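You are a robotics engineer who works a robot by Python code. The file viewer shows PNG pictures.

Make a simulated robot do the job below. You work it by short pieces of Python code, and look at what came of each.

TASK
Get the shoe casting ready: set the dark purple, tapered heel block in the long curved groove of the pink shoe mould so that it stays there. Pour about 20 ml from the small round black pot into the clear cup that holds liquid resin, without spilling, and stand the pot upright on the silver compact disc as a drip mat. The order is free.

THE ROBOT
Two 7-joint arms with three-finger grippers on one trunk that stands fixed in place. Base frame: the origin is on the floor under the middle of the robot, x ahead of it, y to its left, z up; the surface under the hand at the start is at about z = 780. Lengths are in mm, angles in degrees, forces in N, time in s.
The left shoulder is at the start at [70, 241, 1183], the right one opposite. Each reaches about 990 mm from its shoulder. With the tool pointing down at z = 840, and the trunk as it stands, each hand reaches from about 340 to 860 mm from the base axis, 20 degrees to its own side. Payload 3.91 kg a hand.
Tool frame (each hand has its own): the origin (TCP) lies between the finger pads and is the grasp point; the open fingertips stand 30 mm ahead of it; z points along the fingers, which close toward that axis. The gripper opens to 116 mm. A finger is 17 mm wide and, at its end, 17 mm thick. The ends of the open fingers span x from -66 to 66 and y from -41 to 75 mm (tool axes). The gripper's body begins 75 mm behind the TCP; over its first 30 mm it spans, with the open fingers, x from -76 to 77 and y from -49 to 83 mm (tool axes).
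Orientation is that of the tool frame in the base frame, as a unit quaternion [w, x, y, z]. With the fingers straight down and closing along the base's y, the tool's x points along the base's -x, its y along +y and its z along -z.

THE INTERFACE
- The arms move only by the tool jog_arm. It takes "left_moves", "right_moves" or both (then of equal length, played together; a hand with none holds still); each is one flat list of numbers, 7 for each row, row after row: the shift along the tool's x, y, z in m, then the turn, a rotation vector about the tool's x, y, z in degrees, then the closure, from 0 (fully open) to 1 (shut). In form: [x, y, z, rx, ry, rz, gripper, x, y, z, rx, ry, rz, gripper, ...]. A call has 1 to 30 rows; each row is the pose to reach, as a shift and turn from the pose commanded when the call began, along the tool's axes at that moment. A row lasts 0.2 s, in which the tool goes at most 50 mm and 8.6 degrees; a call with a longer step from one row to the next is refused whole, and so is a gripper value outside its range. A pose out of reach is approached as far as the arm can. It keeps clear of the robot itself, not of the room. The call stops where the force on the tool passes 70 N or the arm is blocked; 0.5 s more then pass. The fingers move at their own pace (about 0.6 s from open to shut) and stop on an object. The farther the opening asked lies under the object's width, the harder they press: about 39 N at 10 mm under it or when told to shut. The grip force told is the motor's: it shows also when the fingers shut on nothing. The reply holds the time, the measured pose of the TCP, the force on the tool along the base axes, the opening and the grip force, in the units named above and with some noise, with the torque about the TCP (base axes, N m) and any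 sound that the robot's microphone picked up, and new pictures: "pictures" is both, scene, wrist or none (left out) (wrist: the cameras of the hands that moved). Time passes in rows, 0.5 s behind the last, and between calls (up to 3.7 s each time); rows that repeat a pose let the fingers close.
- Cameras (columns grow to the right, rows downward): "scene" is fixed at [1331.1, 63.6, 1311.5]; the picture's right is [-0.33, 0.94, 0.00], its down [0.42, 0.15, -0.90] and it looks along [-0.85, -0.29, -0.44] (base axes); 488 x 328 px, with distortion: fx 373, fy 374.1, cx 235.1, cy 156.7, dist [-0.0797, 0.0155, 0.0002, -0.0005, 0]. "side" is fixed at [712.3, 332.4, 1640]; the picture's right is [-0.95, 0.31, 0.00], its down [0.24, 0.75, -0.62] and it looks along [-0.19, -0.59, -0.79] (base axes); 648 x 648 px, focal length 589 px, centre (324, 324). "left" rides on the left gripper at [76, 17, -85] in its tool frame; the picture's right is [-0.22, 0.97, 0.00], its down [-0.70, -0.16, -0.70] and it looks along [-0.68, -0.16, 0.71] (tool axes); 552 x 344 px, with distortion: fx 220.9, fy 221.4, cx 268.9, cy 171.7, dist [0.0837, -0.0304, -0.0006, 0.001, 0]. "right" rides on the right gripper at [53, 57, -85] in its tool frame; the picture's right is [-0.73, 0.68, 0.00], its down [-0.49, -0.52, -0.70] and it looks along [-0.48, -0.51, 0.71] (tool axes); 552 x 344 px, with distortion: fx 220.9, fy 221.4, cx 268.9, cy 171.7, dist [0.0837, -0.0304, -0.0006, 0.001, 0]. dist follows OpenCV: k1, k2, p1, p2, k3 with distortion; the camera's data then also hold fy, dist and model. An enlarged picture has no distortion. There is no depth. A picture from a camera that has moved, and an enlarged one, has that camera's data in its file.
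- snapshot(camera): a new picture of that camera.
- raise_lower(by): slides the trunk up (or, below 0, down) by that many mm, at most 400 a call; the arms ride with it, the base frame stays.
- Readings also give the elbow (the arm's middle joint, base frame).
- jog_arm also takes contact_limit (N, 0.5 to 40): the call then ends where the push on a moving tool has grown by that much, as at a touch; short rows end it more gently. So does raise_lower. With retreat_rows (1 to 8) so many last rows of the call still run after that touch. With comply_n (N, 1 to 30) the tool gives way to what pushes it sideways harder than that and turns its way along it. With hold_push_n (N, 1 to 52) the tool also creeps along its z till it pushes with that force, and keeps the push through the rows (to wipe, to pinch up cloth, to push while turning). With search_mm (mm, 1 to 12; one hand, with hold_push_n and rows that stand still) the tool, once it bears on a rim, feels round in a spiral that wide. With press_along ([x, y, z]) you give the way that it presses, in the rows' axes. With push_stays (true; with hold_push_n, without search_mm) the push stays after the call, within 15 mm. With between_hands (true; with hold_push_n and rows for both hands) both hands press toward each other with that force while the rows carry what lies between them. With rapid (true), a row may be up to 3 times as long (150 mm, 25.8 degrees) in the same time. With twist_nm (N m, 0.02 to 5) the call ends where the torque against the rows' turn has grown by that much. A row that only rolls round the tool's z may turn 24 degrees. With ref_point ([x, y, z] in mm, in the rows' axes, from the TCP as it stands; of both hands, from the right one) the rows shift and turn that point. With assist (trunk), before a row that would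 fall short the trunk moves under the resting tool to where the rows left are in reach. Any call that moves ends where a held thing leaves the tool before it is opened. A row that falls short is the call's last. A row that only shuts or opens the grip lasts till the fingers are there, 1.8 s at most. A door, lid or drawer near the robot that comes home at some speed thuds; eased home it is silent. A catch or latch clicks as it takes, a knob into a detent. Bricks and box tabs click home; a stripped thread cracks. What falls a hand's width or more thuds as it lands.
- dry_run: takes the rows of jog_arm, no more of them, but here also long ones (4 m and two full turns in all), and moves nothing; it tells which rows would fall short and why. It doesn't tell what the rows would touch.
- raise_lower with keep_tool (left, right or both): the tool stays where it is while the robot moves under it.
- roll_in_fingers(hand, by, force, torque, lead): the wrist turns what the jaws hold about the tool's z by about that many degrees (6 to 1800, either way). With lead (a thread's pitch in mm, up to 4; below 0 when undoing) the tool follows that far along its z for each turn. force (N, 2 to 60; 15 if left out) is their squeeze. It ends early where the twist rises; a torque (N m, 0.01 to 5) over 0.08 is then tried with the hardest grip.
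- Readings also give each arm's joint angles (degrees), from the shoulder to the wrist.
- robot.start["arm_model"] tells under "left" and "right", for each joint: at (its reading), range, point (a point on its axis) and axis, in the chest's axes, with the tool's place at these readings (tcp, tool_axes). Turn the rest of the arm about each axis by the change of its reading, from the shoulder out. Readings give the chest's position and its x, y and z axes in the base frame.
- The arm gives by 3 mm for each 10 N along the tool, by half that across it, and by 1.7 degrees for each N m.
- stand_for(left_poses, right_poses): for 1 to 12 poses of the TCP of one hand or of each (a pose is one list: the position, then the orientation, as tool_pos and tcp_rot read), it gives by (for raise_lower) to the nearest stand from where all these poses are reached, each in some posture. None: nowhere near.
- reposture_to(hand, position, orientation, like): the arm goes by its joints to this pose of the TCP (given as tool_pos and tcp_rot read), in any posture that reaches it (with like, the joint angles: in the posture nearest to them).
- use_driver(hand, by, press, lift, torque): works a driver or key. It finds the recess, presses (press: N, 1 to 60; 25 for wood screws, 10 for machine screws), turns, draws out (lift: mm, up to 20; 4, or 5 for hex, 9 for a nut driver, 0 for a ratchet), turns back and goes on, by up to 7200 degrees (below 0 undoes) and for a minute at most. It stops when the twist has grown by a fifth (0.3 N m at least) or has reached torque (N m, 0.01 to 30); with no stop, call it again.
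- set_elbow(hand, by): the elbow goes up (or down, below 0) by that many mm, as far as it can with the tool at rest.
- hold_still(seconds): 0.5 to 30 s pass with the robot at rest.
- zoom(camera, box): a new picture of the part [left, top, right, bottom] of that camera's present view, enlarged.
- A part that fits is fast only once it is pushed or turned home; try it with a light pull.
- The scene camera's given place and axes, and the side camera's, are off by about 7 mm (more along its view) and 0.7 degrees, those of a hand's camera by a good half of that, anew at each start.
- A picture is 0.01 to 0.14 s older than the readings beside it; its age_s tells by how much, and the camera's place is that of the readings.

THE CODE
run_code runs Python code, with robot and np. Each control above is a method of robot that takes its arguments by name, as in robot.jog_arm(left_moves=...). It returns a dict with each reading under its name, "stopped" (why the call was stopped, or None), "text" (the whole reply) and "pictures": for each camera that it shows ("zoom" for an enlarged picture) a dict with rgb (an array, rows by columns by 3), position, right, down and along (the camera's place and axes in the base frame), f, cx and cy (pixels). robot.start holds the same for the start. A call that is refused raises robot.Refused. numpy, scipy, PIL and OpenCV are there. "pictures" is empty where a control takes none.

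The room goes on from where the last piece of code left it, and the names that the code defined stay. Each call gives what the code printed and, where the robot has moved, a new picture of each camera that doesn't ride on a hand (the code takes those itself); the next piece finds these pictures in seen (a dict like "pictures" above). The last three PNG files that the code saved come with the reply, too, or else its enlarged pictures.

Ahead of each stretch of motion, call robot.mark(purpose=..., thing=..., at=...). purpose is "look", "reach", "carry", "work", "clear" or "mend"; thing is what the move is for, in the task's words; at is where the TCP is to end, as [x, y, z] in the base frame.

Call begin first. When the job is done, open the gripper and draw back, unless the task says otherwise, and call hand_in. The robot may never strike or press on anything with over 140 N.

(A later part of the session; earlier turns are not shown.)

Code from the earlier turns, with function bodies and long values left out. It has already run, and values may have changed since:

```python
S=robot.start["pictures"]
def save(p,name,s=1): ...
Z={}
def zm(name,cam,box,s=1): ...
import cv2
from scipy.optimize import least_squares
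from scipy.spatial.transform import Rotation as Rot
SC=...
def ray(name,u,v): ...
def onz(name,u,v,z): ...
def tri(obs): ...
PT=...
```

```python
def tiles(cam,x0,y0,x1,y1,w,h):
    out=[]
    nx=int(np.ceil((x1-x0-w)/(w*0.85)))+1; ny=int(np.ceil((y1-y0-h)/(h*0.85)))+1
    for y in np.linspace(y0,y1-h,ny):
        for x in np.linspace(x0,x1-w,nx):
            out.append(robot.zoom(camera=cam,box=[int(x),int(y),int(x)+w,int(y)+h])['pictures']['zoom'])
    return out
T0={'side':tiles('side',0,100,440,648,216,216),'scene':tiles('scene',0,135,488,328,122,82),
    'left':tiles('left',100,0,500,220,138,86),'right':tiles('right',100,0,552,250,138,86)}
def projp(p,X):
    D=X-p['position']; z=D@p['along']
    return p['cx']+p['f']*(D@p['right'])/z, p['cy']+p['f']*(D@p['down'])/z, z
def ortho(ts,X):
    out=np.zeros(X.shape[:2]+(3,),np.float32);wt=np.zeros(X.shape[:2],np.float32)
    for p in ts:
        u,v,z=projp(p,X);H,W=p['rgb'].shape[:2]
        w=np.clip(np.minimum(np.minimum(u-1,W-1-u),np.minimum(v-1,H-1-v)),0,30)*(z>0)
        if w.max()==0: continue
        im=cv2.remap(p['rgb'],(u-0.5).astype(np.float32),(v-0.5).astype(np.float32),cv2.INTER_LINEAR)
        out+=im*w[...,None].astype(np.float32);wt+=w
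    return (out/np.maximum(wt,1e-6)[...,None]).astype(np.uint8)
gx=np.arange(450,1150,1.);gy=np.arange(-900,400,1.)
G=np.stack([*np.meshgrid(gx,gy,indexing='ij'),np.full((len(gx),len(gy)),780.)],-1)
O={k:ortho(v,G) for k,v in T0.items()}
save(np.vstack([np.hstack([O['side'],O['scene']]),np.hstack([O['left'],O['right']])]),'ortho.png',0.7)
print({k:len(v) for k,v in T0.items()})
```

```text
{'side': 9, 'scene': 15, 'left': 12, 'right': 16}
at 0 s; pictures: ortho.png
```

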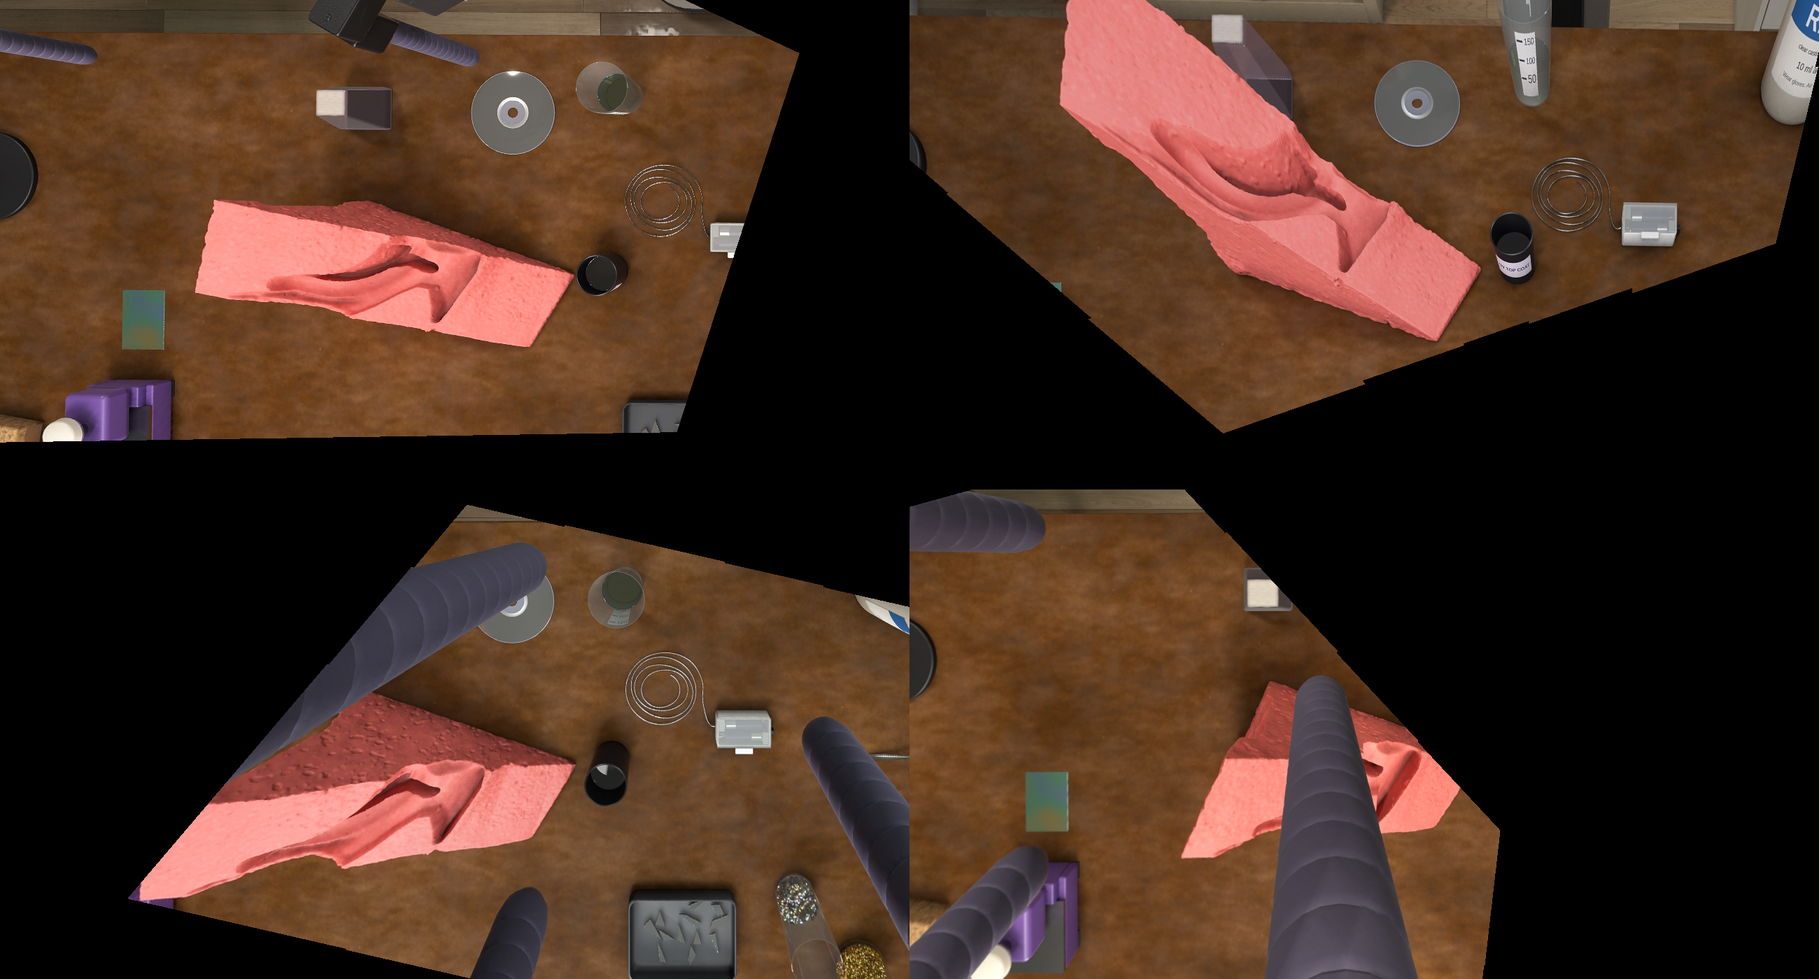

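```python
def prep(im):
    f=im.astype(np.float32);r,g,b=f[...,0],f[...,1],f[...,2]
    m=(r>35)&(r<170)&(g/(r+1)>0.5)&(g/(r+1)<0.76)&(b/(g+1)<0.72)&(b/(g+1)>0.3)
    m=cv2.erode(cv2.morphologyEx(m.astype(np.uint8),cv2.MORPH_CLOSE,np.ones((3,3))),np.ones((7,7)))
    L=np.log(r+g+10)
    return cv2.GaussianBlur(L,(0,0),1.3)-cv2.GaussianBlur(L,(0,0),6),m
P={k:prep(v) for k,v in O.items()}
def match(a,b,h=22,R=25,step=22):
    out=[];A,ma=a;B,mb=b
    for i in range(h+R,A.shape[0]-h-R,step):
        for j in range(h+R,A.shape[1]-h-R,step):
            if ma[i-h:i+h,j-h:j+h].min()==0 or mb[i-h:i+h,j-h:j+h].mean()<0.9: continue
            c=cv2.matchTemplate(B[i-h-R:i+h+R,j-h-R:j+h+R],A[i-h:i+h,j-h:j+h],cv2.TM_CCOEFF_NORMED)
            _,mx,_,(x,y)=cv2.minMaxLoc(c)
            if mx<0.7 or x in(0,2*R) or y in (0,2*R): continue
            dx=0.5*(c[y,x-1]-c[y,x+1])/(c[y,x-1]-2*mx+c[y,x+1]);dy=0.5*(c[y-1,x]-c[y+1,x])/(c[y-1,x]-2*mx+c[y+1,x])
            out.append((i-.5,j-.5,i-.5+y+dy-R,j-.5+x+dx-R))
    return np.array(out)
cams=['side','scene','left','right'];MM={}
for i,a in enumerate(cams):
    for b in cams[i+1:]:
        m=match(P[a],P[b])
        if len(m): MM[a,b]=m; print(a,b,len(m),np.median(m[:,2:]-m[:,:2],0))
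camof=lambda n:{'s':'side','c':'scene','l':'left','r':'right'}[n[0]]
def unpack(x): return {c:(x[6*i:6*i+3],Rot.from_rotvec(np.radians(x[6*i+3:6*i+6])).as_matrix()) for i,c in enumerate(cams)}
def res(x):
    C=unpack(x);zt=x[24];r=[]
    def pl(c,ij):
        X=np.c_[ij[:,0]+450,ij[:,1]-900,np.full(len(ij),780.)]
        o=S[c]['position'];d=(X-o)@C[c][1].T;o=o+C[c][0]
        return (o+d*((zt-o[2])/d[:,2])[:,None])[:,:2]
    for (a,b),m in MM.items(): r.append(((pl(a,m[:,:2])-pl(b,m[:,2:]))/0.5).ravel())
    for k,obs in PT.items():
        if k in('potrim','cuprim','slotend'):continue
        rs=[]
        for n,u,v in obs:
            o,d=ray(n,u,v);c=C[camof(n)];rs.append((o+c[0],c[1]@d))
        A=sum(np.eye(3)-np.outer(d,d) for o,d in rs);b=sum((np.eye(3)-np.outer(d,d))@o for o,d in rs);X=np.linalg.solve(A,b)
        for o,d in rs: r.append(np.cross(X-o,d)/0.8)
    for i,c in enumerate(cams):
        s=1 if i<2 else 0.55
        r.append(x[6*i:6*i+3]/(4.5*s));r.append(x[6*i+3:6*i+6]/(0.42*s))
    r.append([(zt-780)/4])
    return np.concatenate(r)
x0=np.zeros(25);x0[24]=780
sol=least_squares(res,x0,loss='soft_l1',f_scale=2)
print(sol.x[:24].reshape(4,6),sol.x[24],np.sqrt(np.mean(sol.fun**2)))
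cov=np.linalg.inv(sol.jac.T@sol.jac);print(np.sqrt(np.diag(cov)))
CAL=unpack(sol.x);ZT=sol.x[24]
ray0=ray
```

```text
side scene 174 [-9.38 -7.21]
side left 156 [-2.04  1.66]
side right 278 [-11.12 -13.13]
scene left 106 [4.05 3.51]
scene right 129 [2.2  8.25]
left right 16 [-15.62 -10.14]
[[-0.63 -0.86  2.44 -0.15  0.52  0.36]
 [-5.44 -2.3  -0.83  0.47 -0.28  0.31]
 [-2.95 -3.42  0.01 -0.15  0.09 -0.16]
 [ 7.49  5.73 -0.25 -0.04 -0.26 -0.23]] 779.4247838528797 1.0734709701691016
[2.3  2.47 2.35 0.02 0.02 0.14 3.71 2.61 1.5  0.01 0.01 0.14 2.35 2.17 1.45 0.02 0.02 0.14 2.45 2.68 1.46 0.02 0.03 0.14 2.52]
at 0 s; pictures: none, as the robot has not moved
```

```python
def corr(p,c):
    t,R=CAL[c];q=dict(p)
    q['position']=p['position']+t
    for k in('right','down','along'):q[k]=R@p[k]
    return q
ZR=dict(Z)
Z={k:corr(v,camof(k)) for k,v in ZR.items()}
def zm(name,cam,box,s=1):
    r=robot.zoom(camera=cam,box=[int(b) for b in box]); p=r['pictures']['zoom']; ZR[name]=p;Z[name]=corr(p,cam);SC[name]=s
    save(p,name+'.png',s); return Z[name]
for k,o in PT.items(): print(k,*tri(o))
print('heel base',[onz('s_heel',*q,ZT) for q in [(245,437),(426,398)]],[onz('r_heel',*q,ZT+8) for q in [(235,135),(545,462),(865,62)]])
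CI={
'potrim':[('s_pot',[(289,470),(505,264),(653,410),(430,613),(325,562),(592,555),(360,322),(620,315)]),('c_pot',[(297,210),(465,90),(667,240),(510,360)]),('l_pot',[(422,412),(552,313),(683,412),(552,511)])],
'potin':[('s_pot',[(302,468),(505,277),(639,410),(432,600)]),('c_pot',[(311,210),(465,100),(653,238),(508,348)]),('l_pot',[(432,412),(552,320),(673,412),(552,503)])],
'potliq':[('s_pot',[(342,510),(378,415),(450,355),(530,336),(620,378),(353,565)]),('c_pot',[(330,263),(380,225),(460,209),(550,230),(625,298)]),('l_pot',[(445,375),(480,414),(552,434),(625,414),(660,375)])],
'potbase':[('s_pot',[(505,697),(440,683),(600,670),(660,612),(688,535)]),('c_pot',[(485,567),(400,550),(330,500),(570,548),(615,505)]),('l_pot',[(553,191),(490,205),(450,240),(620,208),(655,240)])],
'cuprim':[('s_cup',[(276,420),(488,228),(705,430),(490,628),(410,242),(675,335),(575,612)]),('c_cup',[(301,157),(445,81),(657,190),(510,269),(358,96),(602,253)]),('l_cup',[(310,370),(540,122),(807,405),(580,655),(410,587)])],
'cupliq':[('s_cup',[(323,535),(485,398),(648,550),(385,433),(598,445),(485,712),(400,682)]),('c_cup',[(312,375),(590,405),(490,464),(568,355),(340,425),(360,324)]),('l_cup',[(402,275),(598,487),(764,300),(460,430),(718,432)])],
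'cupbase':[('s_cup',[(485,765),(400,740),(570,738)]),('c_cup',[(455,587),(380,573),(330,540),(520,574),(555,545)]),('l_cup',[(590,58),(520,75),(670,82),(720,130)])],
}
def fitc(obs,x0,fix=None):
    def f(x):
        r=[]
        for n,ps in obs:
            for u,v in ps:
                X=onz(n,u,v,x[2]);r.append(np.hypot(*(X[:2]-x[:2]))-x[3])
        if fix is not None: r+=list((x[:2]-fix)*3)
        return r
    s=least_squares(f,x0);return s.x,np.std(s.fun)
for k,o in CI.items(): print(k,*fitc(o,[830,-28,810,27] if k[0]=='p' else [580,-7,820,30]))
print(fitc([('s_mould',[(467,420),(555,346),(637,417),(548,494)]),('c_cuppot',[(146,188),(252,123),(371,190),(264,255)])],[610,-167,780,60]))
```

```text
disc [ 604.69 -174.01  780.26] [0.14 0.14]
mcornerR [836.72 -82.35 781.33] [0.48 0.43 0.07]
heelT1 [ 617.18 -362.44  841.51] [0.7  0.48 0.35]
heelT2 [ 617.38 -400.3   841.76] [0.12 0.07 0.09]
heelT3 [ 583.42 -400.45  841.85] [0.25 0.21 0.1 ]
heelT4 [ 583.36 -362.14  841.57] [0.45 0.45]
potrim [830.92 -31.63 823.23] [0.17 0.18 0.16]
cuprim [579.95 -11.5  857.75] [0.93 0.38 0.75]
bump [ 847.18 -238.12  838.44] [0.61 0.37 0.36]
slotend [ 821.8  -233.71  843.53] [0.06 0.22 0.17]
notch [ 799.35 -267.1   851.57] [0.32 0.54 0.77]
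triL [ 877.49 -320.1   879.05] [1.12 0.54 1.07]
triR [ 846.91 -241.06  850.77] [0.41 0.3  0.25]
topL [ 835.92 -442.91  946.31] [0.11 0.17 0.13]
topR [ 727.99 -395.1   971.13] [0.69 0.63 1.15]
heel base [array([ 629.91, -350.  ,  779.42]), array([ 571.33, -348.36,  779.42])] [array([ 570.82, -414.93,  787.42]), array([ 631.06, -415.99,  787.42]), array([ 630.68, -348.04,  787.42])]
potrim [830.71 -31.59 824.17  28.  ] 0.22352692384810763
potin [830.78 -31.65 824.11  25.83] 0.11945883553017862
potliq [830.81 -31.62 802.25  24.75] 0.16326013299331424
potbase [830.51 -31.61 779.06  25.8 ] 0.12457300244546815
cuprim [580.95 -11.49 859.4   33.91] 0.20689304866805094
cupliq [580.9  -11.72 809.81  27.16] 0.5162595127859964
cupbase [580.66 -11.83 778.72  24.31] 0.24536615013231655
(array([ 604.71, -173.47,  780.39,   60.26]), np.float64(0.5815953575962238))
at 0 s; pictures: none, as the robot has not moved
```

```python
def avgzoom(cam,box,n=4):
    ps=[robot.zoom(camera=cam,box=[int(b) for b in box])['pictures']['zoom'] for _ in range(n)]
    p=corr(ps[0],cam);p['rgbf']=np.mean([q['rgb'].astype(np.float32) for q in ps],0);p['rgb']=p['rgbf'].round().astype(np.uint8);return p
import time;t0=time.time()
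MV={'side':[avgzoom('side',[75,280,215,420])],
    'scene':[avgzoom('scene',[90,180,185,244]),avgzoom('scene',[125,208,220,272])],
    'left':[avgzoom('left',[120,148,220,211])]}
print(time.time()-t0)
def enh(p,s=8,g=10):
    L=p['rgbf'][...,1];h=L-cv2.GaussianBlur(L,(0,0),s);return np.clip(128+g*h,0,255).astype(np.uint8)
save(enh(MV['side'][0]),'e1.png',1.6);save(np.vstack([enh(MV['scene'][0]),enh(MV['scene'][1])]),'e2.png',2);save(enh(MV['left'][0]),'e3.png',2)
```

```text
6.586010694503784
at 0 s; pictures: e1.png, e2.png, e3.png
```

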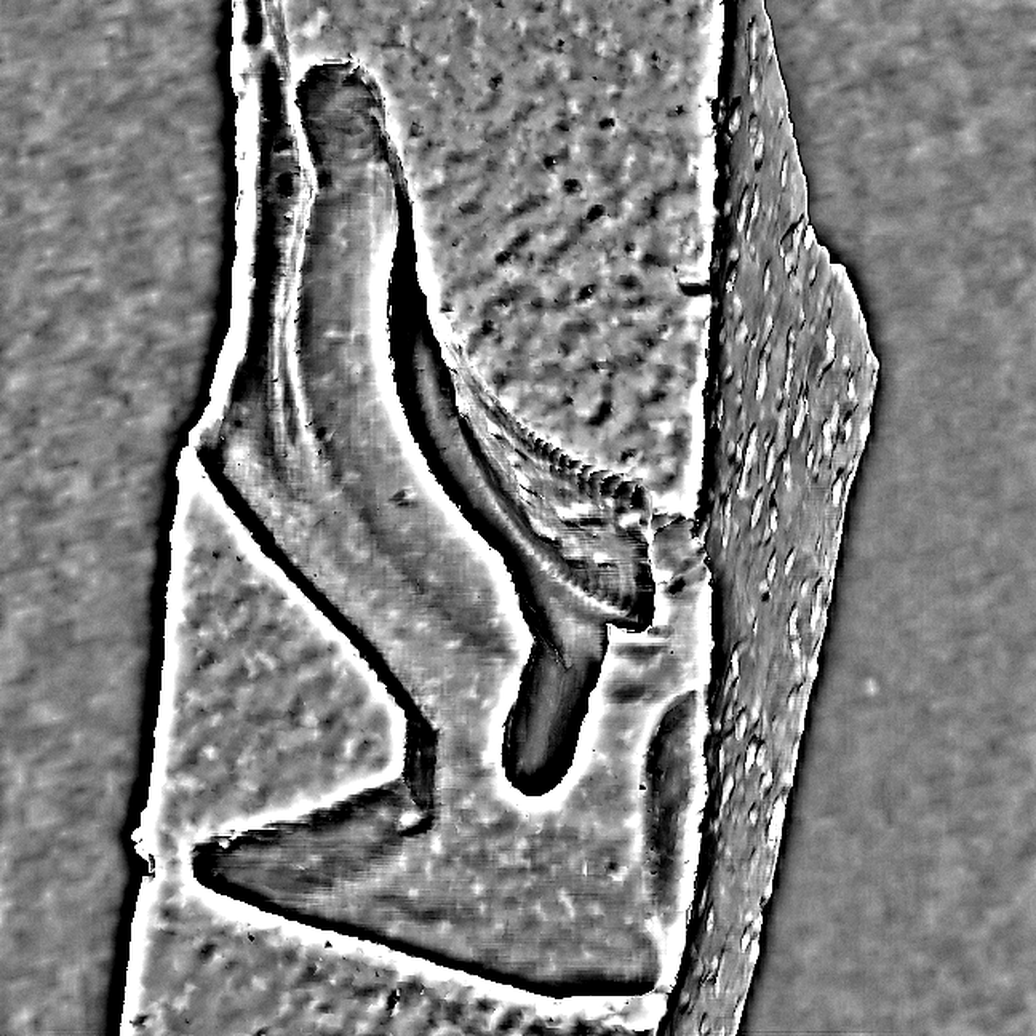

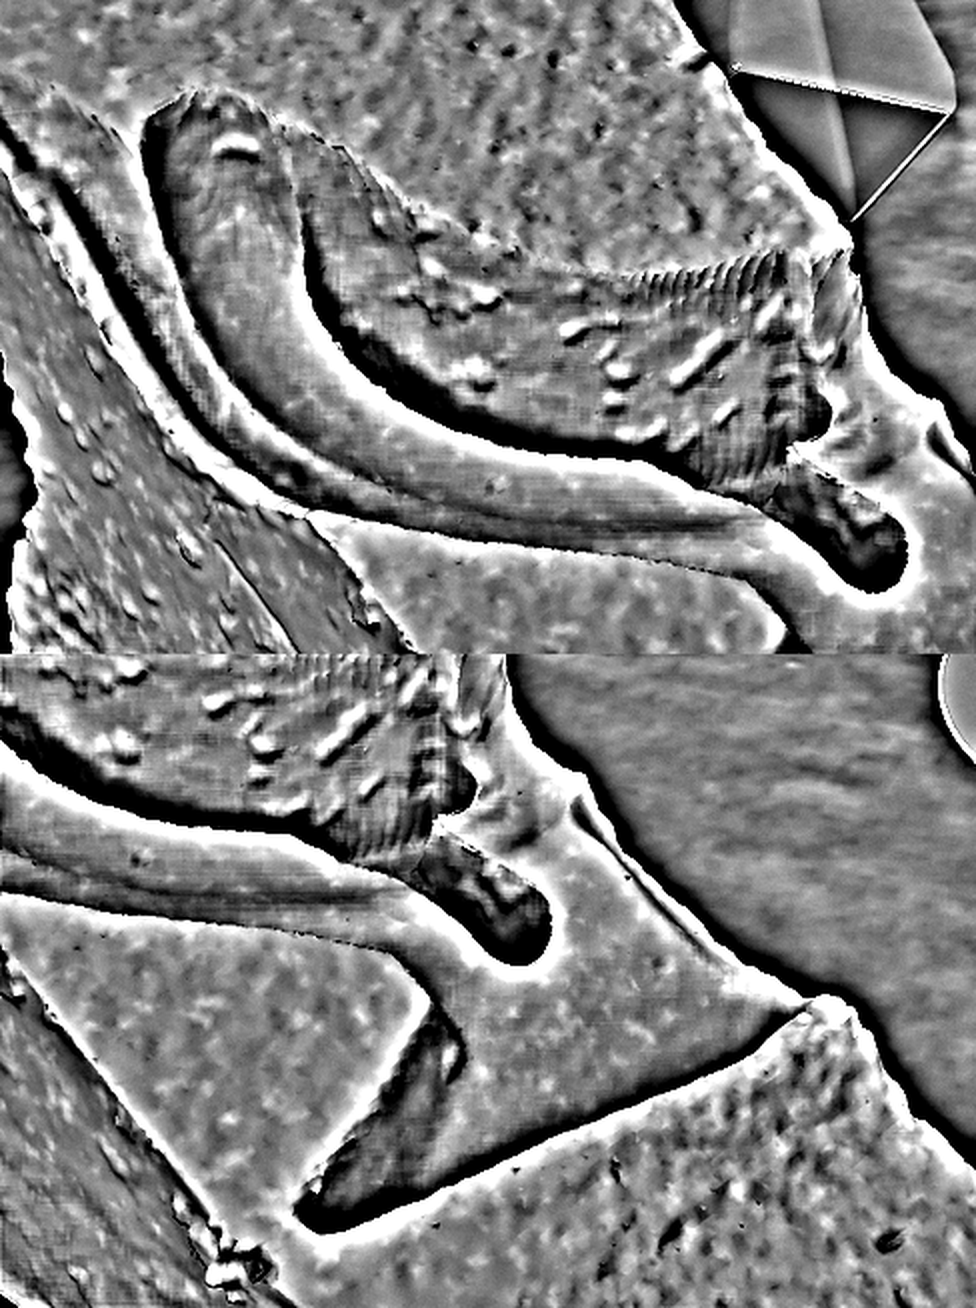

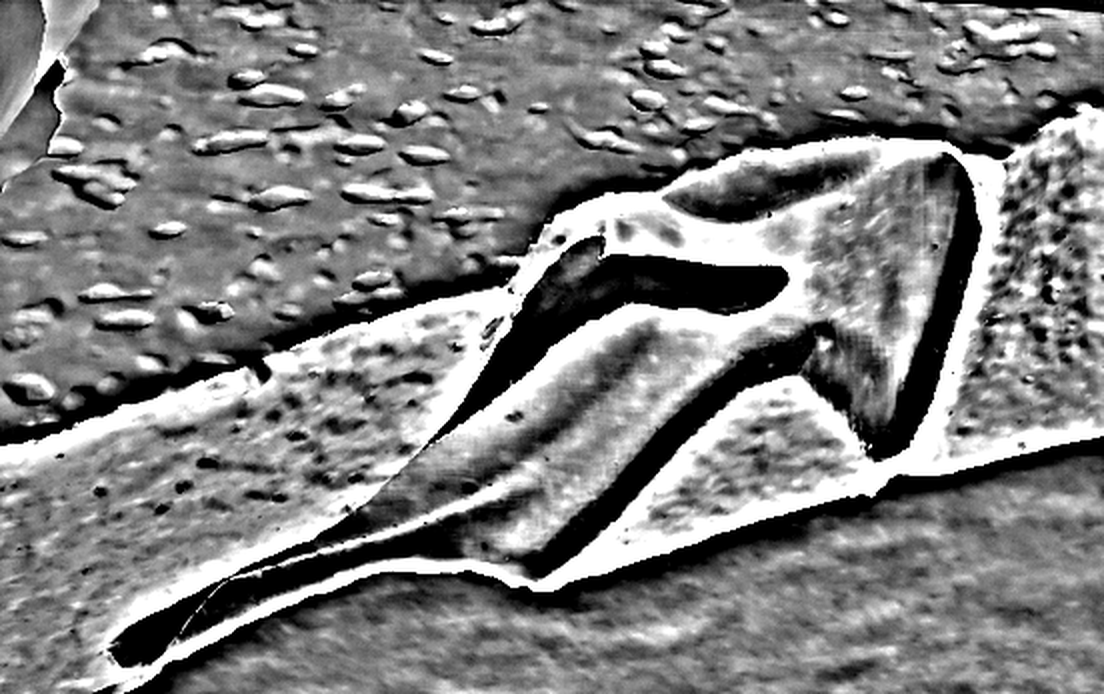

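```python
def orth1(ts,X):
    out=np.zeros(X.shape[:2],np.float32);wt=np.zeros(X.shape[:2],np.float32)
    for p in ts:
        if 'L' not in p: p['L']=np.log(p['rgbf'][...,1]+p['rgbf'][...,2]+5).astype(np.float32)
        u,v,z=projp(p,X);H,W=p['L'].shape
        w=np.clip(np.minimum(np.minimum(u-1,W-1-u),np.minimum(v-1,H-1-v)),0,30).astype(np.float32)
        out+=w*cv2.remap(p['L'],(u-0.5).astype(np.float32),(v-0.5).astype(np.float32),cv2.INTER_LINEAR);wt+=w
    return out/np.maximum(wt,1e-6)
rs=0.5
mx_=np.arange(750,920,rs);my_=np.arange(-410,-170,rs)
MX,MY=np.meshgrid(mx_,my_,indexing='ij')
gb=lambda a,s:cv2.GaussianBlur(a,(0,0),s)
def feat(a):
    h=gb(a,0.9)-gb(a,2.6); return h/np.sqrt(gb(h*h,3)+1e-6)
def sweep(views,pairs,slopes,rng=np.arange(-70,40,0.6),win=6):
    best={p:np.full(MX.shape,-1,np.float32) for p in pairs+['all']};bz={p:np.zeros(MX.shape,np.float32) for p in pairs+['all']}
    for sx,sy in slopes:
        base=865+sx*(MX-835)+sy*(MY+280)
        for dz in rng:
            Zs=base+dz;X=np.stack([MX,MY,Zs],-1).astype(np.float32)
            F={k:feat(orth1(v,X)) for k,v in views.items()};N={k:np.sqrt(gb(f*f,win)+1e-3) for k,f in F.items()}
            sc={p:gb(F[p[0]]*F[p[1]],win)/N[p[0]]/N[p[1]] for p in pairs};sc['all']=np.mean(list(sc.values()),0)
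            for p,s in sc.items():
                m=s>best[p];best[p][m]=s[m];bz[p][m]=Zs[m]
    return best,bz
t0=time.time()
pairs=[('side','scene'),('side','left'),('scene','left')]
best,bz=sweep(MV,pairs,[(-0.35,-0.5),(-0.1,-0.3)],np.arange(-50,30,0.7))
print(time.time()-t0)
def col(z,s,th):
    im=cv2.applyColorMap(np.clip((z-810)/130*255,0,255).astype(np.uint8),cv2.COLORMAP_TURBO)[...,::-1].copy()
    im[(np.floor(z/5)%2==0)]=(im[(np.floor(z/5)%2==0)]*0.8).astype(np.uint8);im[s<th]=0;return im
save(np.vstack([np.hstack([col(bz[pairs[0]],best[pairs[0]],.65),col(bz[pairs[1]],best[pairs[1]],.65)]),np.hstack([col(bz[pairs[2]],best[pairs[2]],.65),col(bz['all'],best['all'],.5)])]),'hm.png',1.7)
```

```text
7.240395545959473
at 0 s; pictures: hm.png
```

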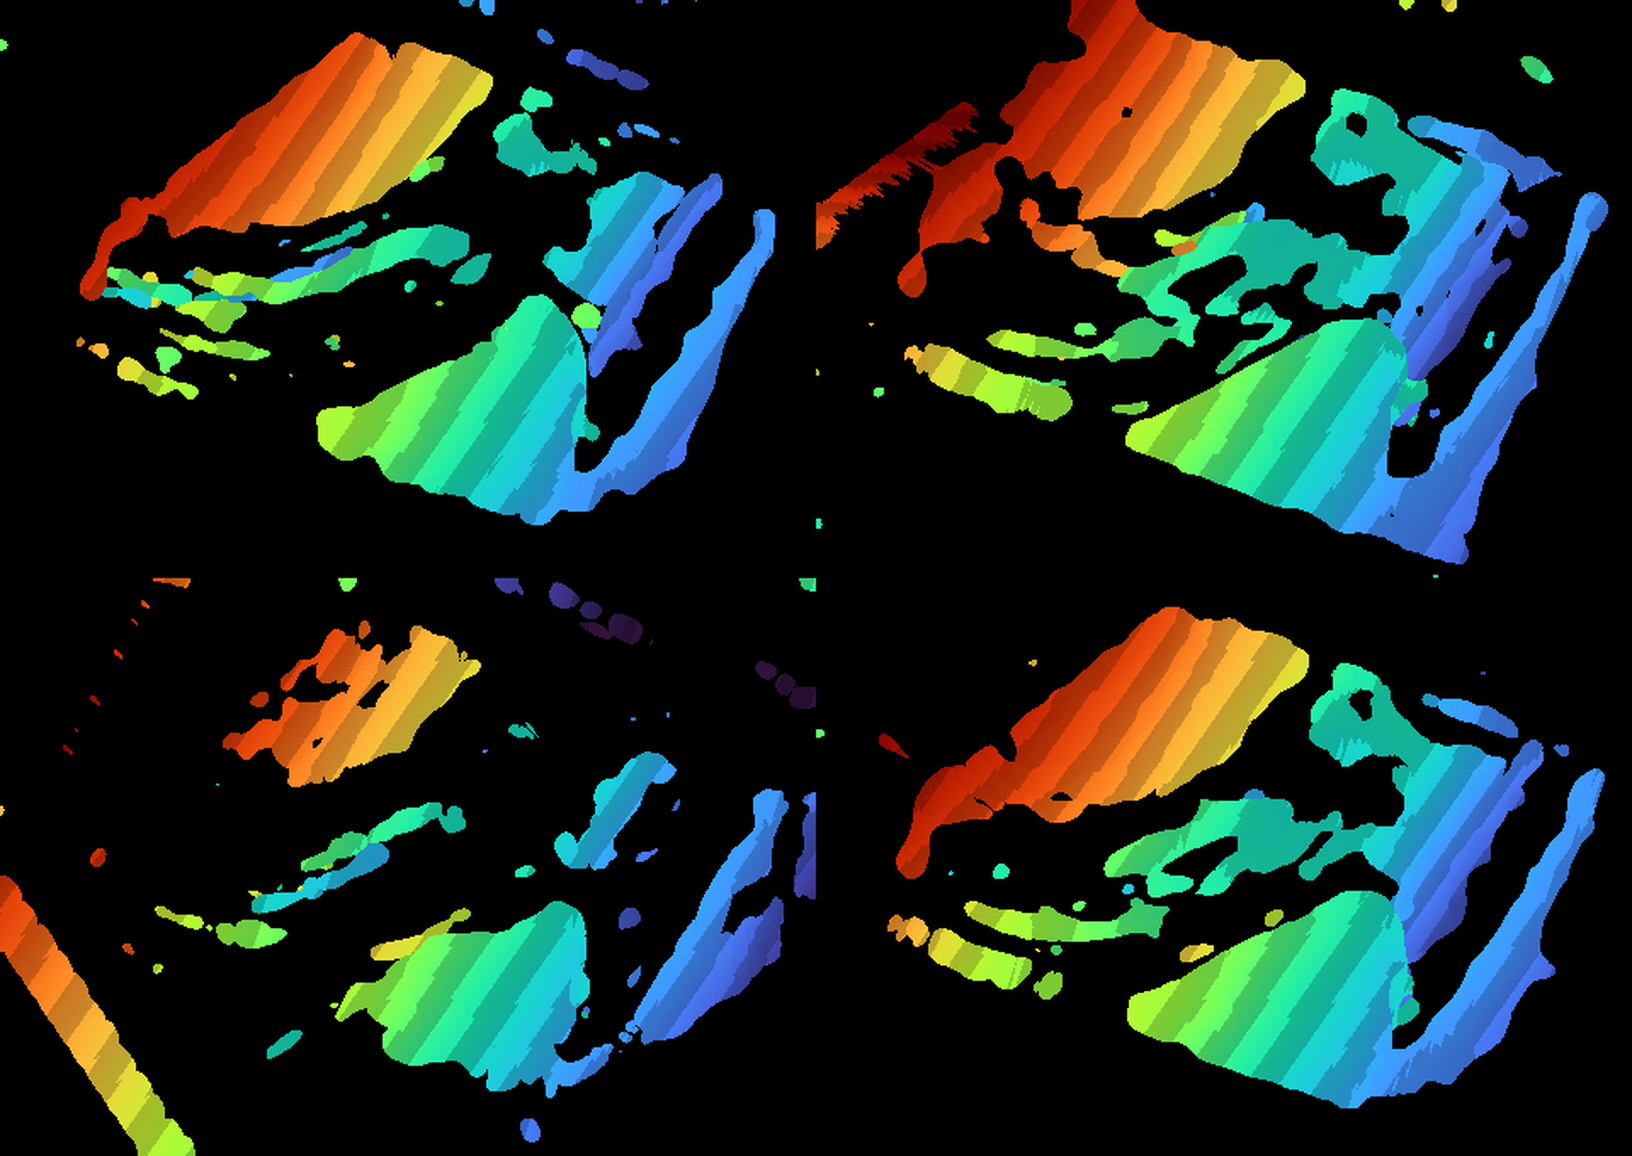

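```python
t0=time.time()
sl=[(-0.3,-0.45),(0,0),(0,-0.3),(0.35,-0.2),(-0.4,-0.2),(0.8,0.1),(0,-0.8),(-0.8,-0.5),(0.6,-0.7)]
best,bz=sweep(MV,pairs[:2],sl,np.arange(-60,45,0.7),win=5)
print(time.time()-t0)
a,b=pairs[:2]
HZ=np.where(best[a]>best[b],bz[a],bz[b]);HS=np.maximum(best[a],best[b])
agree=(np.abs(bz[a]-bz[b])<2)&(best['all']>0.55)
ok=agree|(HS>0.82)
from scipy import ndimage as ndi
med=ndi.median_filter(HZ,11);ok&=np.abs(med-HZ)<1.5
def grid(im,sc):
    im=cv2.resize(im,None,fx=sc,fy=sc,interpolation=cv2.INTER_NEAREST)
    for x in range(760,920,20):
        r=int((x-750)/rs*sc);cv2.line(im,(0,r),(im.shape[1],r),(120,120,120),1);cv2.putText(im,str(x),(2,r-2),0,0.5,(255,255,255),1)
    for y in range(-400,-170,20):
        c=int((y+410)/rs*sc);cv2.line(im,(c,0),(c,im.shape[0]),(120,120,120),1);cv2.putText(im,str(y),(c+2,14),0,0.5,(255,255,255),1)
    return im
save(grid(col(HZ,ok*1.,0.5),3),'hm.png')
print('    ',' '.join('%4d'%y for y in range(-380,-205,6)))
for x in range(776,900,4):
    i=int((x-750)/rs);print(x,'',' '.join(('%4d'%round(HZ[i,int((y+410)/rs)]) if ok[i,int((y+410)/rs)] else '   .') for y in range(-380,-205,6)))
```

```text
35.11353588104248
     -380 -374 -368 -362 -356 -350 -344 -338 -332 -326 -320 -314 -308 -302 -296 -290 -284 -278 -272 -266 -260 -254 -248 -242 -236 -230 -224 -218 -212 -206
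776     .    .    .    .  962  962  962    .    .  921  918  915  912  907  903  899  895  892  890  886  862    .  793  792  790    .    .    .    .    .
780     .    .    .  959  958  958  929    .  923  920  917  914  909  905  901  897  894  891  888    .    .  857  856    .  792  789    .    .    .    .
784     .    .  954  953  952    .    .  924  921  919  915  912  907  904  899  896  893  890    .    .  858  854  853  852  845    .  787  786    .    .
788     .  949  950  948    .    .  926  923  920  917  913  910  905  901  898  894  892    .    .    .  856  853  852  852  848  842  838    .  785    .
792   945  944  943    .    .  928  925  922  918  915  912  908  903  900  896  893  890    .    .  819  852  851  853  853  851  847  841  837  834  783
796   940  940    .    .  929  927  923  920  917  914  910  906  902  899  895  892    .    .    .  820  852  851  851  852  853  851  845  840  836  832
800   935  935  932  929    .    .  922  919  915  912  909  904  901  897  893  890    .    .    .    .    .  850  850  852  852  850  847  842  838  835
804   932    .  930  928  926  924  920  917  914  911  906  902  899  895  892    .    .    .    .    .    .  850  850  850  851  849  846  842  838  834
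808   935  931  929  926  924  922  918  916  911  909  905  901  897  894    .    .    .    .    .    .    .    .  851  850  850  847  844  840  836  831
812   938  929  927  924  922  920  917  914  910  908  904  900  894    .    .    .    .    .    .    .    .    .    .  850  849  846  842  838  834  828
816   941  928  925  924  920  918  914    .    .    .    .    .    .  852    .    .  854  852  850  850    .    .    .    .  846  844  841  836  831  826
820   944  926    .  920  918    .  912  909    .    .    .    .  852    .  859  857  854  852  850  852  851  849    .    .  845  842  838  834  830    .
824   948    .    .    .    .    .    .    .    .    .    .    .    .  858  859  856  854  851  851  851  851  850  850    .  844  841  838  832  827    .
828   951  947    .    .    .    .    .    .    .    .    .    .  862    .    .    .  853  852  852  851  851  850  849  847  843  838  835  830  824    .
832     .  950    .    .    .  883  878  875  872  869  866  863  858    .    .  855  854  853  853  852  851  850  847  845  841  837  832  826    .    .
836   958  953    .    .    .  843  842    .  870  867    .  861  858    .  855  855  854  854    .  853  852    .    .  843  840  835  830    .    .    .
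840   961  956  888  810    .    .    .    .    .    .    .    .  858  856  856  856    .    .    .    .    .    .    .    .    .  833  828    .    .    .
844     .  960    .  883    .    .    .  869  867  864  862  861  859  858  858    .    .  855    .    .    .  857  853    .  866  831  824    .    .    .
848     .  963    .  884    .    .  873    .  867  865  863  862  861  859    .    .    .  857    .    .  859  856  853  851  837  828  822    .    .  838
852   898  966  962    .  880  877  874  870  868  866  865  862  861  860    .    .    .  819    .  861  858  855  852  849  831  826  821    .    .  837
856   895  970  965    .    .    .    .    .    .    .    .    .    .    .    .    .    .  866  863  860  857  854  851  848  831  824    .    .    .  836
860     .  973    .  880  875    .    .    .    .    .    .    .    .  926    .    .  867  864  862  859  856  852  850  845    .    .    .    .  838  836
864     .  976  972  880  876  875  870    .    .  866    .    .    .    .    .  870  867  863  861  857  854  851  848  845  854    .    .    .  836  834
868     .    .  975    .  876  875  875  873  870  870  869    .    .  873  872  869  866  862  859  856  853  850  847  844  853    .    .  838  835  832
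872     .    .  978  974    .  875  875  874  874  874  873  878  876  873  870  868  864  861  858  855  851  849  846    .    .    .    .  837  834  831
876     .    .  981  977    .    .    .    .  876  877  877  877  875  872  869  866  863  860  856  854  850  848  846  926  925  926  925  836  832    .
880     .    .  984    .    .    .    .    .    .    .    .  876  873  871  868  865  862  858  855  852  850  847  844  843    .    .  837  834  830  928
884     .    .    .    .    .    .    .    .    .    .    .  877  873  867  866  863  860  857  854  851  848  846  842  840    .    .  835  832  829    .
888     .    .    .    .    .    .    .    .    .    .    .    .    .    .  866  861  859  855  853  850  847  845  842  838    .  835  834  830  829    .
892     .    .    .    .    .    .    .    .    .    .    .    .    .    .    .  862  857  854  851  849  846  844  841  837  835  834  833  829    .    .
896     .    .    .    .    .    .    .    .    .    .    .    .    .    .    .    .    .  853  850  848  845  842  840  836  834  833  832  829    .    .
at 0 s; pictures: hm.png
```

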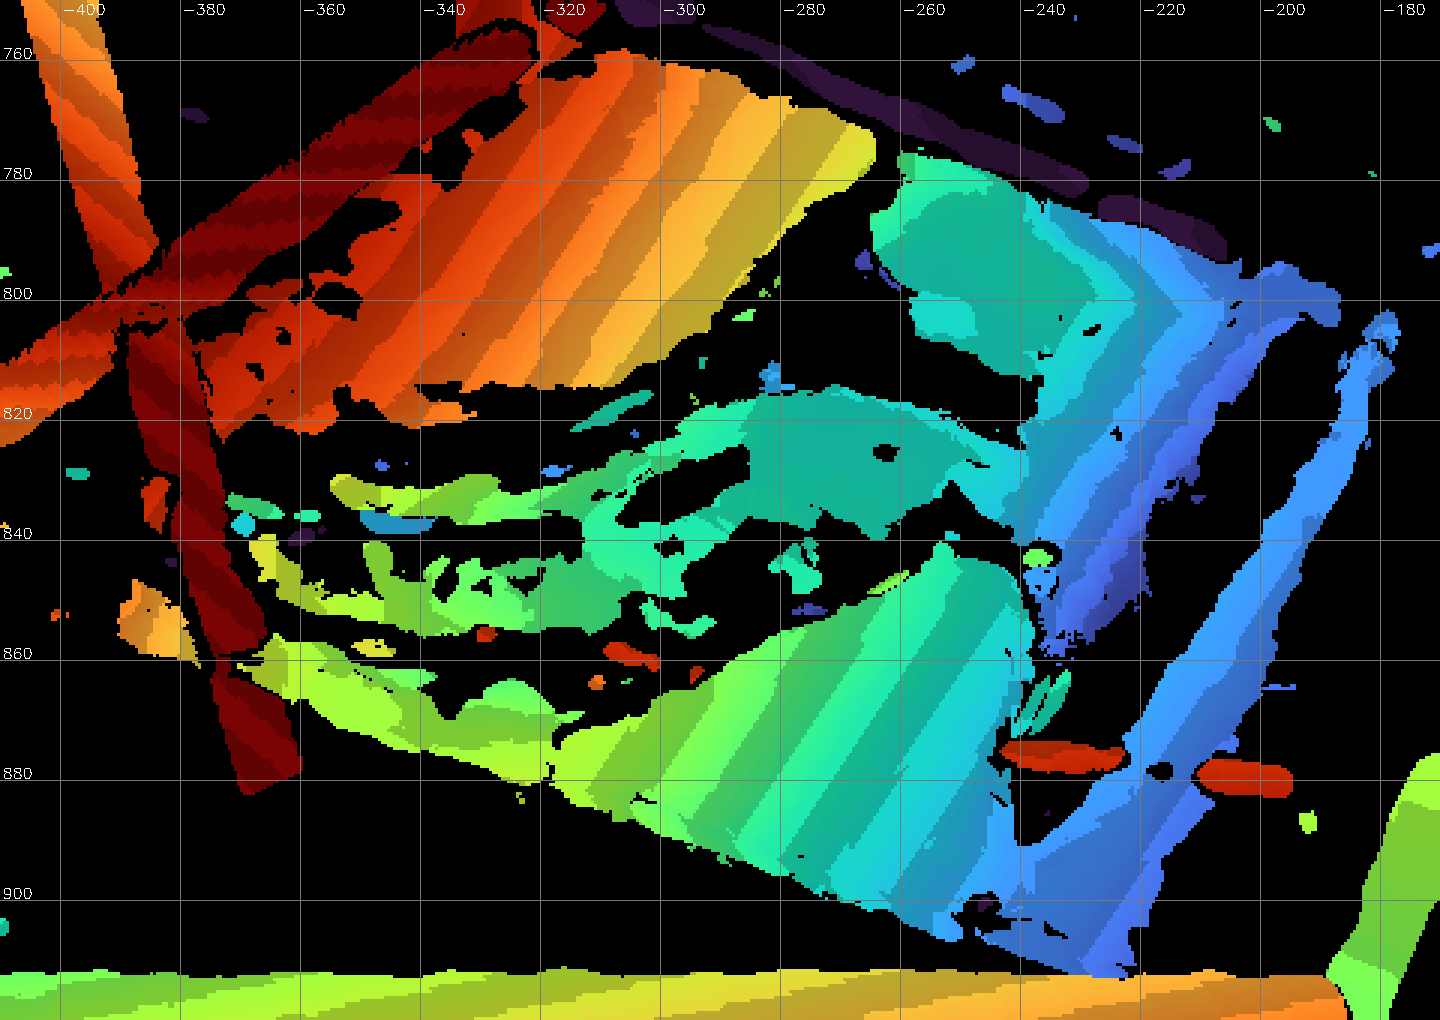

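```python
print('kink',tri([('c_heel',662,352),('s_heel',425,370)]),tri([('r_heel',545,455),('s_heel',196,268)]),tri([('c_heel',664,399),('s_heel',424,397)]),tri([('c_heel',540,530),('s_heel',247,436)]))
def polymask(pts):
    m=np.zeros(MX.shape,np.uint8);p=np.array(pts)[:,:2]
    cv2.fillPoly(m,[np.round(np.c_[(p[:,1]+410)/rs,(p[:,0]-750)/rs]).astype(np.int32)],1);return m>0
pl0=905-0.36*(MX-800)-0.51*(MY+315)
m=ok&(np.abs(HZ-pl0)<4)&(MY<-245)&((MX<815)|(MX>848))
A=np.c_[np.ones(m.sum()),MX[m]-830,MY[m]+290];PL=np.linalg.lstsq(A,HZ[m],rcond=None)[0];print(PL,np.std(A@PL-HZ[m]))
plane=lambda x,y:PL[0]+PL[1]*(x-830)+PL[2]*(y+290)
def onsurf(n,u,v,f):
    o,d=ray(n,u,v);ts=np.arange(300,1200,0.25);X=o+ts[:,None]*d;k=np.argmax((X[:,2]<f(X[:,0],X[:,1]))&(X[:,2]<990));return X[k]
wall=[onsurf('s_groove',*q,plane) for q in [(333,90),(350,66),(390,63),(415,88),(425,140),(445,200),(453,260),(470,325),(505,375),(560,425),(620,460),(682,485),(690,515),(735,512)]]
wall2=[onsurf('c_groove',*q,plane) for q in [(158,100),(195,70),(235,76),(255,96),(310,115),(370,165),(440,195),(500,210),(580,205),(645,195),(672,203),(700,180)]]
rim=[onsurf('s_groove',*q,plane) for q in [(230,447),(260,495),(300,550),(350,597),(400,655),(443,715),(441,779),(340,815),(235,845)]]
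print(np.array(wall));print(np.array(wall2));print(np.array(rim))
# curve triangulation
def curvetri(n1,c1,n2,c2):
    c2=np.array(c2,float);t=np.linspace(0,len(c2)-1,400);cc=np.c_[np.interp(t,np.arange(len(c2)),c2[:,0]),np.interp(t,np.arange(len(c2)),c2[:,1])]
    out=[]
    for q in c1:
        r=[tri([(n1,*q),(n2,*w)]) for w in cc];k=np.argmin([e.sum() for _,e in r]);out.append(np.r_[r[k][0],r[k][1].sum()])
    return np.array(out)
ridge=curvetri('s_groove',[(433,195),(432,245),(425,300),(428,360),(440,415),(465,465),(500,512),(540,555),(560,610),(568,650),(545,715),(540,765)],'c_groove',[(272,130),(278,180),(283,225),(305,265),(345,303),(400,333),(470,349),(540,355),(590,378),(640,395),(670,425),(700,450),(725,457)])
print(ridge)
inner=curvetri('s_groove',[(335,110),(345,160),(350,195),(340,250),(332,320),(335,390),(350,445)],'c_groove',[(156,105),(162,150),(178,200),(198,255),(225,300),(270,340),(330,370),(400,392)])
print(inner)
lip=curvetri('s_groove',[(272,20),(275,100),(280,180),(280,260),(275,330),(258,385),(235,430)],'c_groove',[(0,50),(30,105),(70,165),(110,225),(150,290),(190,345),(230,378),(280,395)])
print(lip)
```

```text
kink (array([ 570.6 , -349.75,  790.86]), array([0.51, 0.51])) (array([ 630.12, -414.91,  789.19]), array([0.03, 0.03])) (array([ 571.79, -349.08,  779.07]), array([0.11, 0.11])) (array([ 629.29, -349.56,  780.05]), array([0.12, 0.12]))
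[881.88  -0.35  -0.52] 1.4808018591663459
[[ 837.72 -375.77  924.06]
 [ 832.97 -378.72  927.22]
 [ 824.32 -375.75  928.53]
 [ 820.18 -368.82  926.37]
 [ 820.5  -358.27  920.76]
 [ 819.08 -345.34  914.58]
 [ 820.21 -333.6   908.06]
 [ 819.68 -320.29  901.16]
 [ 814.67 -308.12  896.55]
 [ 805.51 -294.28  892.52]
 [ 794.67 -282.84  890.26]
 [ 783.02 -273.06  889.21]
 [ 782.79 -267.1   886.04]
 [ 773.37 -263.75  887.68]]
[[ 837.57 -378.23  925.37]
 [ 825.92 -375.55  927.84]
 [ 821.38 -367.46  925.16]
 [ 822.75 -361.18  921.42]
 [ 818.92 -348.49  916.27]
 [ 820.8  -331.12  906.43]
 [ 817.04 -314.27  898.94]
 [ 811.51 -301.    893.95]
 [ 798.52 -286.    890.61]
 [ 786.27 -274.32  888.54]
 [ 783.95 -267.99  886.06]
 [ 774.4  -264.85  887.83]]
[[ 876.11 -319.08  880.95]
 [ 871.86 -307.54  876.6 ]
 [ 865.88 -294.12  871.54]
 [ 857.45 -281.31  867.74]
 [ 849.57 -266.57  862.82]
 [ 843.33 -252.32  857.31]
 [ 846.62 -240.96  850.48]
 [ 869.35 -243.03  843.69]
 [ 892.76 -246.53  837.4 ]]
[[ 823.07 -357.75  903.71    0.07]
 [ 826.82 -355.41  890.41    0.08]
 [ 831.37 -347.93  881.23    0.13]
 [ 833.67 -336.88  874.04    0.14]
 [ 833.6  -325.02  868.65    0.18]
 [ 830.49 -312.85  864.1     0.2 ]
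 [ 825.14 -300.74  860.17    0.11]
 [ 818.57 -289.15  856.85    0.17]
 [ 816.83 -276.78  851.86    0.14]
 [ 816.65 -266.64  850.47    0.18]
 [ 823.54 -251.23  849.99    0.01]
 [ 826.59 -241.03  846.63    0.01]]
[[ 839.33 -378.02  915.53    0.01]
 [ 840.9  -375.21  902.24    0.03]
 [ 842.24 -372.29  893.99    0.06]
 [ 847.35 -364.37  885.51    0.09]
 [ 852.35 -351.48  877.59    0.13]
 [ 854.59 -336.14  871.93    0.03]
 [ 853.62 -323.09  867.68    0.06]]
[[ 849.42 -404.65  920.37    0.06]
 [ 853.17 -392.38  908.06    0.12]
 [ 856.61 -380.47  894.94    0.01]
 [ 860.96 -368.03  882.78    0.12]
 [ 865.34 -355.08  874.52    0.11]
 [ 870.46 -341.22  873.44    0.1 ]
 [ 875.51 -326.73  877.24    0.07]]
at 0 s; pictures: none, as the robot has not moved
```

```python
from scipy.interpolate import RBFInterpolator
from scipy.optimize import minimize, linprog
W=[(838,-378),(833,-379),(825,-375.5),(820.5,-368),(820.5,-358),(819.5,-345),(820.5,-332),(819,-320),(814.7,-308),(811.5,-301),(805.5,-293.5),(795,-283),(784,-273),(783,-267),(773.5,-264)]
up=polymask(W+[(750,-325),(750,-410),(845,-410),(843,-395)])
R_=[p[:2] for p in rim]
tri_m=polymask(R_+[(906,-250),(880,-320)])
slot=polymask([(821,-357)]+[p[:2] for p in ridge[1:]]+[(822,-234),(814,-237),(809,-252),(799,-267),(790,-266),(784,-272),(795,-283),(805.5,-293.5),(811.5,-301),(814.7,-308),(819,-320),(820.5,-332),(819.5,-345)])
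outer=polymask([(750,-410),(848,-410),(853,-392),(861,-368),(871,-341),(879,-320),(906,-250),(920,-210),(920,-170),(806,-170),(773.5,-264),(750,-325)])
low=polymask([(800,-183),(812,-186),(840,-200),(870,-220),(892,-240),(893,-246.5),(906,-250),(920,-210),(920,-170),(806,-170)])
floor=outer&~up&~tri_m&~slot&~low
dpl=HZ-plane(MX,MY)
fg=np.where(MY<-280,853+0.0042*(MY+280)**2,np.minimum(852,plane(MX,MY)-14))
m=ok&ndi.binary_erosion(floor,iterations=3)&(np.abs(HZ-fg)<np.where(MX>860,18,9))&(dpl<-5)
idx=np.flatnonzero(m);idx=np.random.default_rng(0).choice(idx,1500,replace=False)
pts=np.c_[MX.ravel()[idx],MY.ravel()[idx],HZ.ravel()[idx]]
pts=np.vstack([pts]+[ridge[:,:3],inner[1:,:3],lip[:,:3]]*3)
rb=RBFInterpolator(pts[:,:2],pts[:,2],smoothing=60)
FZ=cv2.resize(rb(np.c_[MX[::2,::2].ravel()+.25,MY[::2,::2].ravel()+.25]).reshape(MX[::2,::2].shape),MX.shape[::-1])
okp=ok&(np.abs(dpl)<5)&(up|tri_m|low)
pz=plane(MX,MY)+gb((dpl*okp).astype(np.float32),6)/(gb(okp.astype(np.float32),6)+1e-3)
HM=np.where(up|tri_m|low,pz,np.minimum(FZ,pz));HM[slot]=np.minimum(FZ,fg+10)[slot]-25;HM[~outer]=780
save(grid(col(HM,HM*0+1,0.5),3),'hm.png')
HMf=HM.astype(np.float32)
hz=lambda x,y:ndi.map_coordinates(HM,[(x-750)/rs,(y+410)/rs],order=1,mode='nearest')
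def half(h): t=np.clip((h-11)/51,0,1);return 29.5+(17-29.5)*t,33+(19-33)*t
B=[]
for h in np.arange(0,62.1,2):
    a,b=half(h)
    for t in np.linspace(-1,1,31): B+= [(a,b*t,h),(-a,b*t,h),(a*t,b,h),(a*t,-b,h)]
for h in(0,62):
    a,b=half(h);B+=[(a*s,b*t,h) for s in np.linspace(-1,1,31) for t in np.linspace(-1,1,31)]
B=np.array(B)
hs=np.linspace(0,62,200);a,b=half(hs);COMZ=(a*b*hs).sum()/(a*b).sum();print(COMZ,(4*a*b).mean()*62/1000)
Bc=B-[0,0,COMZ]
def RR(yaw,tx,ty): return (Rot.from_rotvec(np.radians([tx,ty,0]))*Rot.from_euler('z',yaw,degrees=True)).as_matrix()
def restz(x,y,R):
    Q=Bc@R.T;g=hz(Q[:,0]+x,Q[:,1]+y)-Q[:,2];return g.max()
for (x,y) in [(812,-255),(818,-262),(823,-270),(828,-280),(833,-290),(838,-300),(842,-310),(846,-320),(848,-330)]:
    bestr=None
    for yaw in (0,12,24,36,45):
      for dx in(-4,0,4):
        r=minimize(lambda t:restz(x+dx,y,RR(yaw,*t)),[-12,-5],method='Nelder-Mead',options=dict(xatol=.1,fatol=.05,initial_simplex=[[-12,-5],[-4,-5],[-12,3]]))
        if bestr is None or r.fun<bestr[0]:bestr=(r.fun,yaw,x+dx,*r.x)
    print(y,np.array(bestr),'above plane',bestr[0]-plane(bestr[2],y))
```

```text
25.267012168620152 169.08475152038042
-255 [884.99  36.   816.     1.46  -4.87] above plane 16.588338751767083
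-262 [884.08  12.   822.   -74.74  66.05] above plane 14.084259790458418
-270 [882.09  24.   827.   -70.52  69.38] above plane 9.635813013125244
-280 [885.43  12.   828.   -45.    76.62] above plane 8.088011631487802
-290 [889.26   0.   837.   -24.98  86.16] above plane 9.795256823377258
-300 [893.91   0.   842.   -30.24  87.96] above plane 10.93125111830625
-310 [897.53   0.   846.   -35.22  88.15] above plane 10.708272204143213
-320 [903.3   24.   850.   -19.68 -21.84] above plane 12.62628696295019
-330 [911.99  12.   852.   -14.89 -60.97] above plane 16.77147598045724
at 0 s; pictures: hm.png
```

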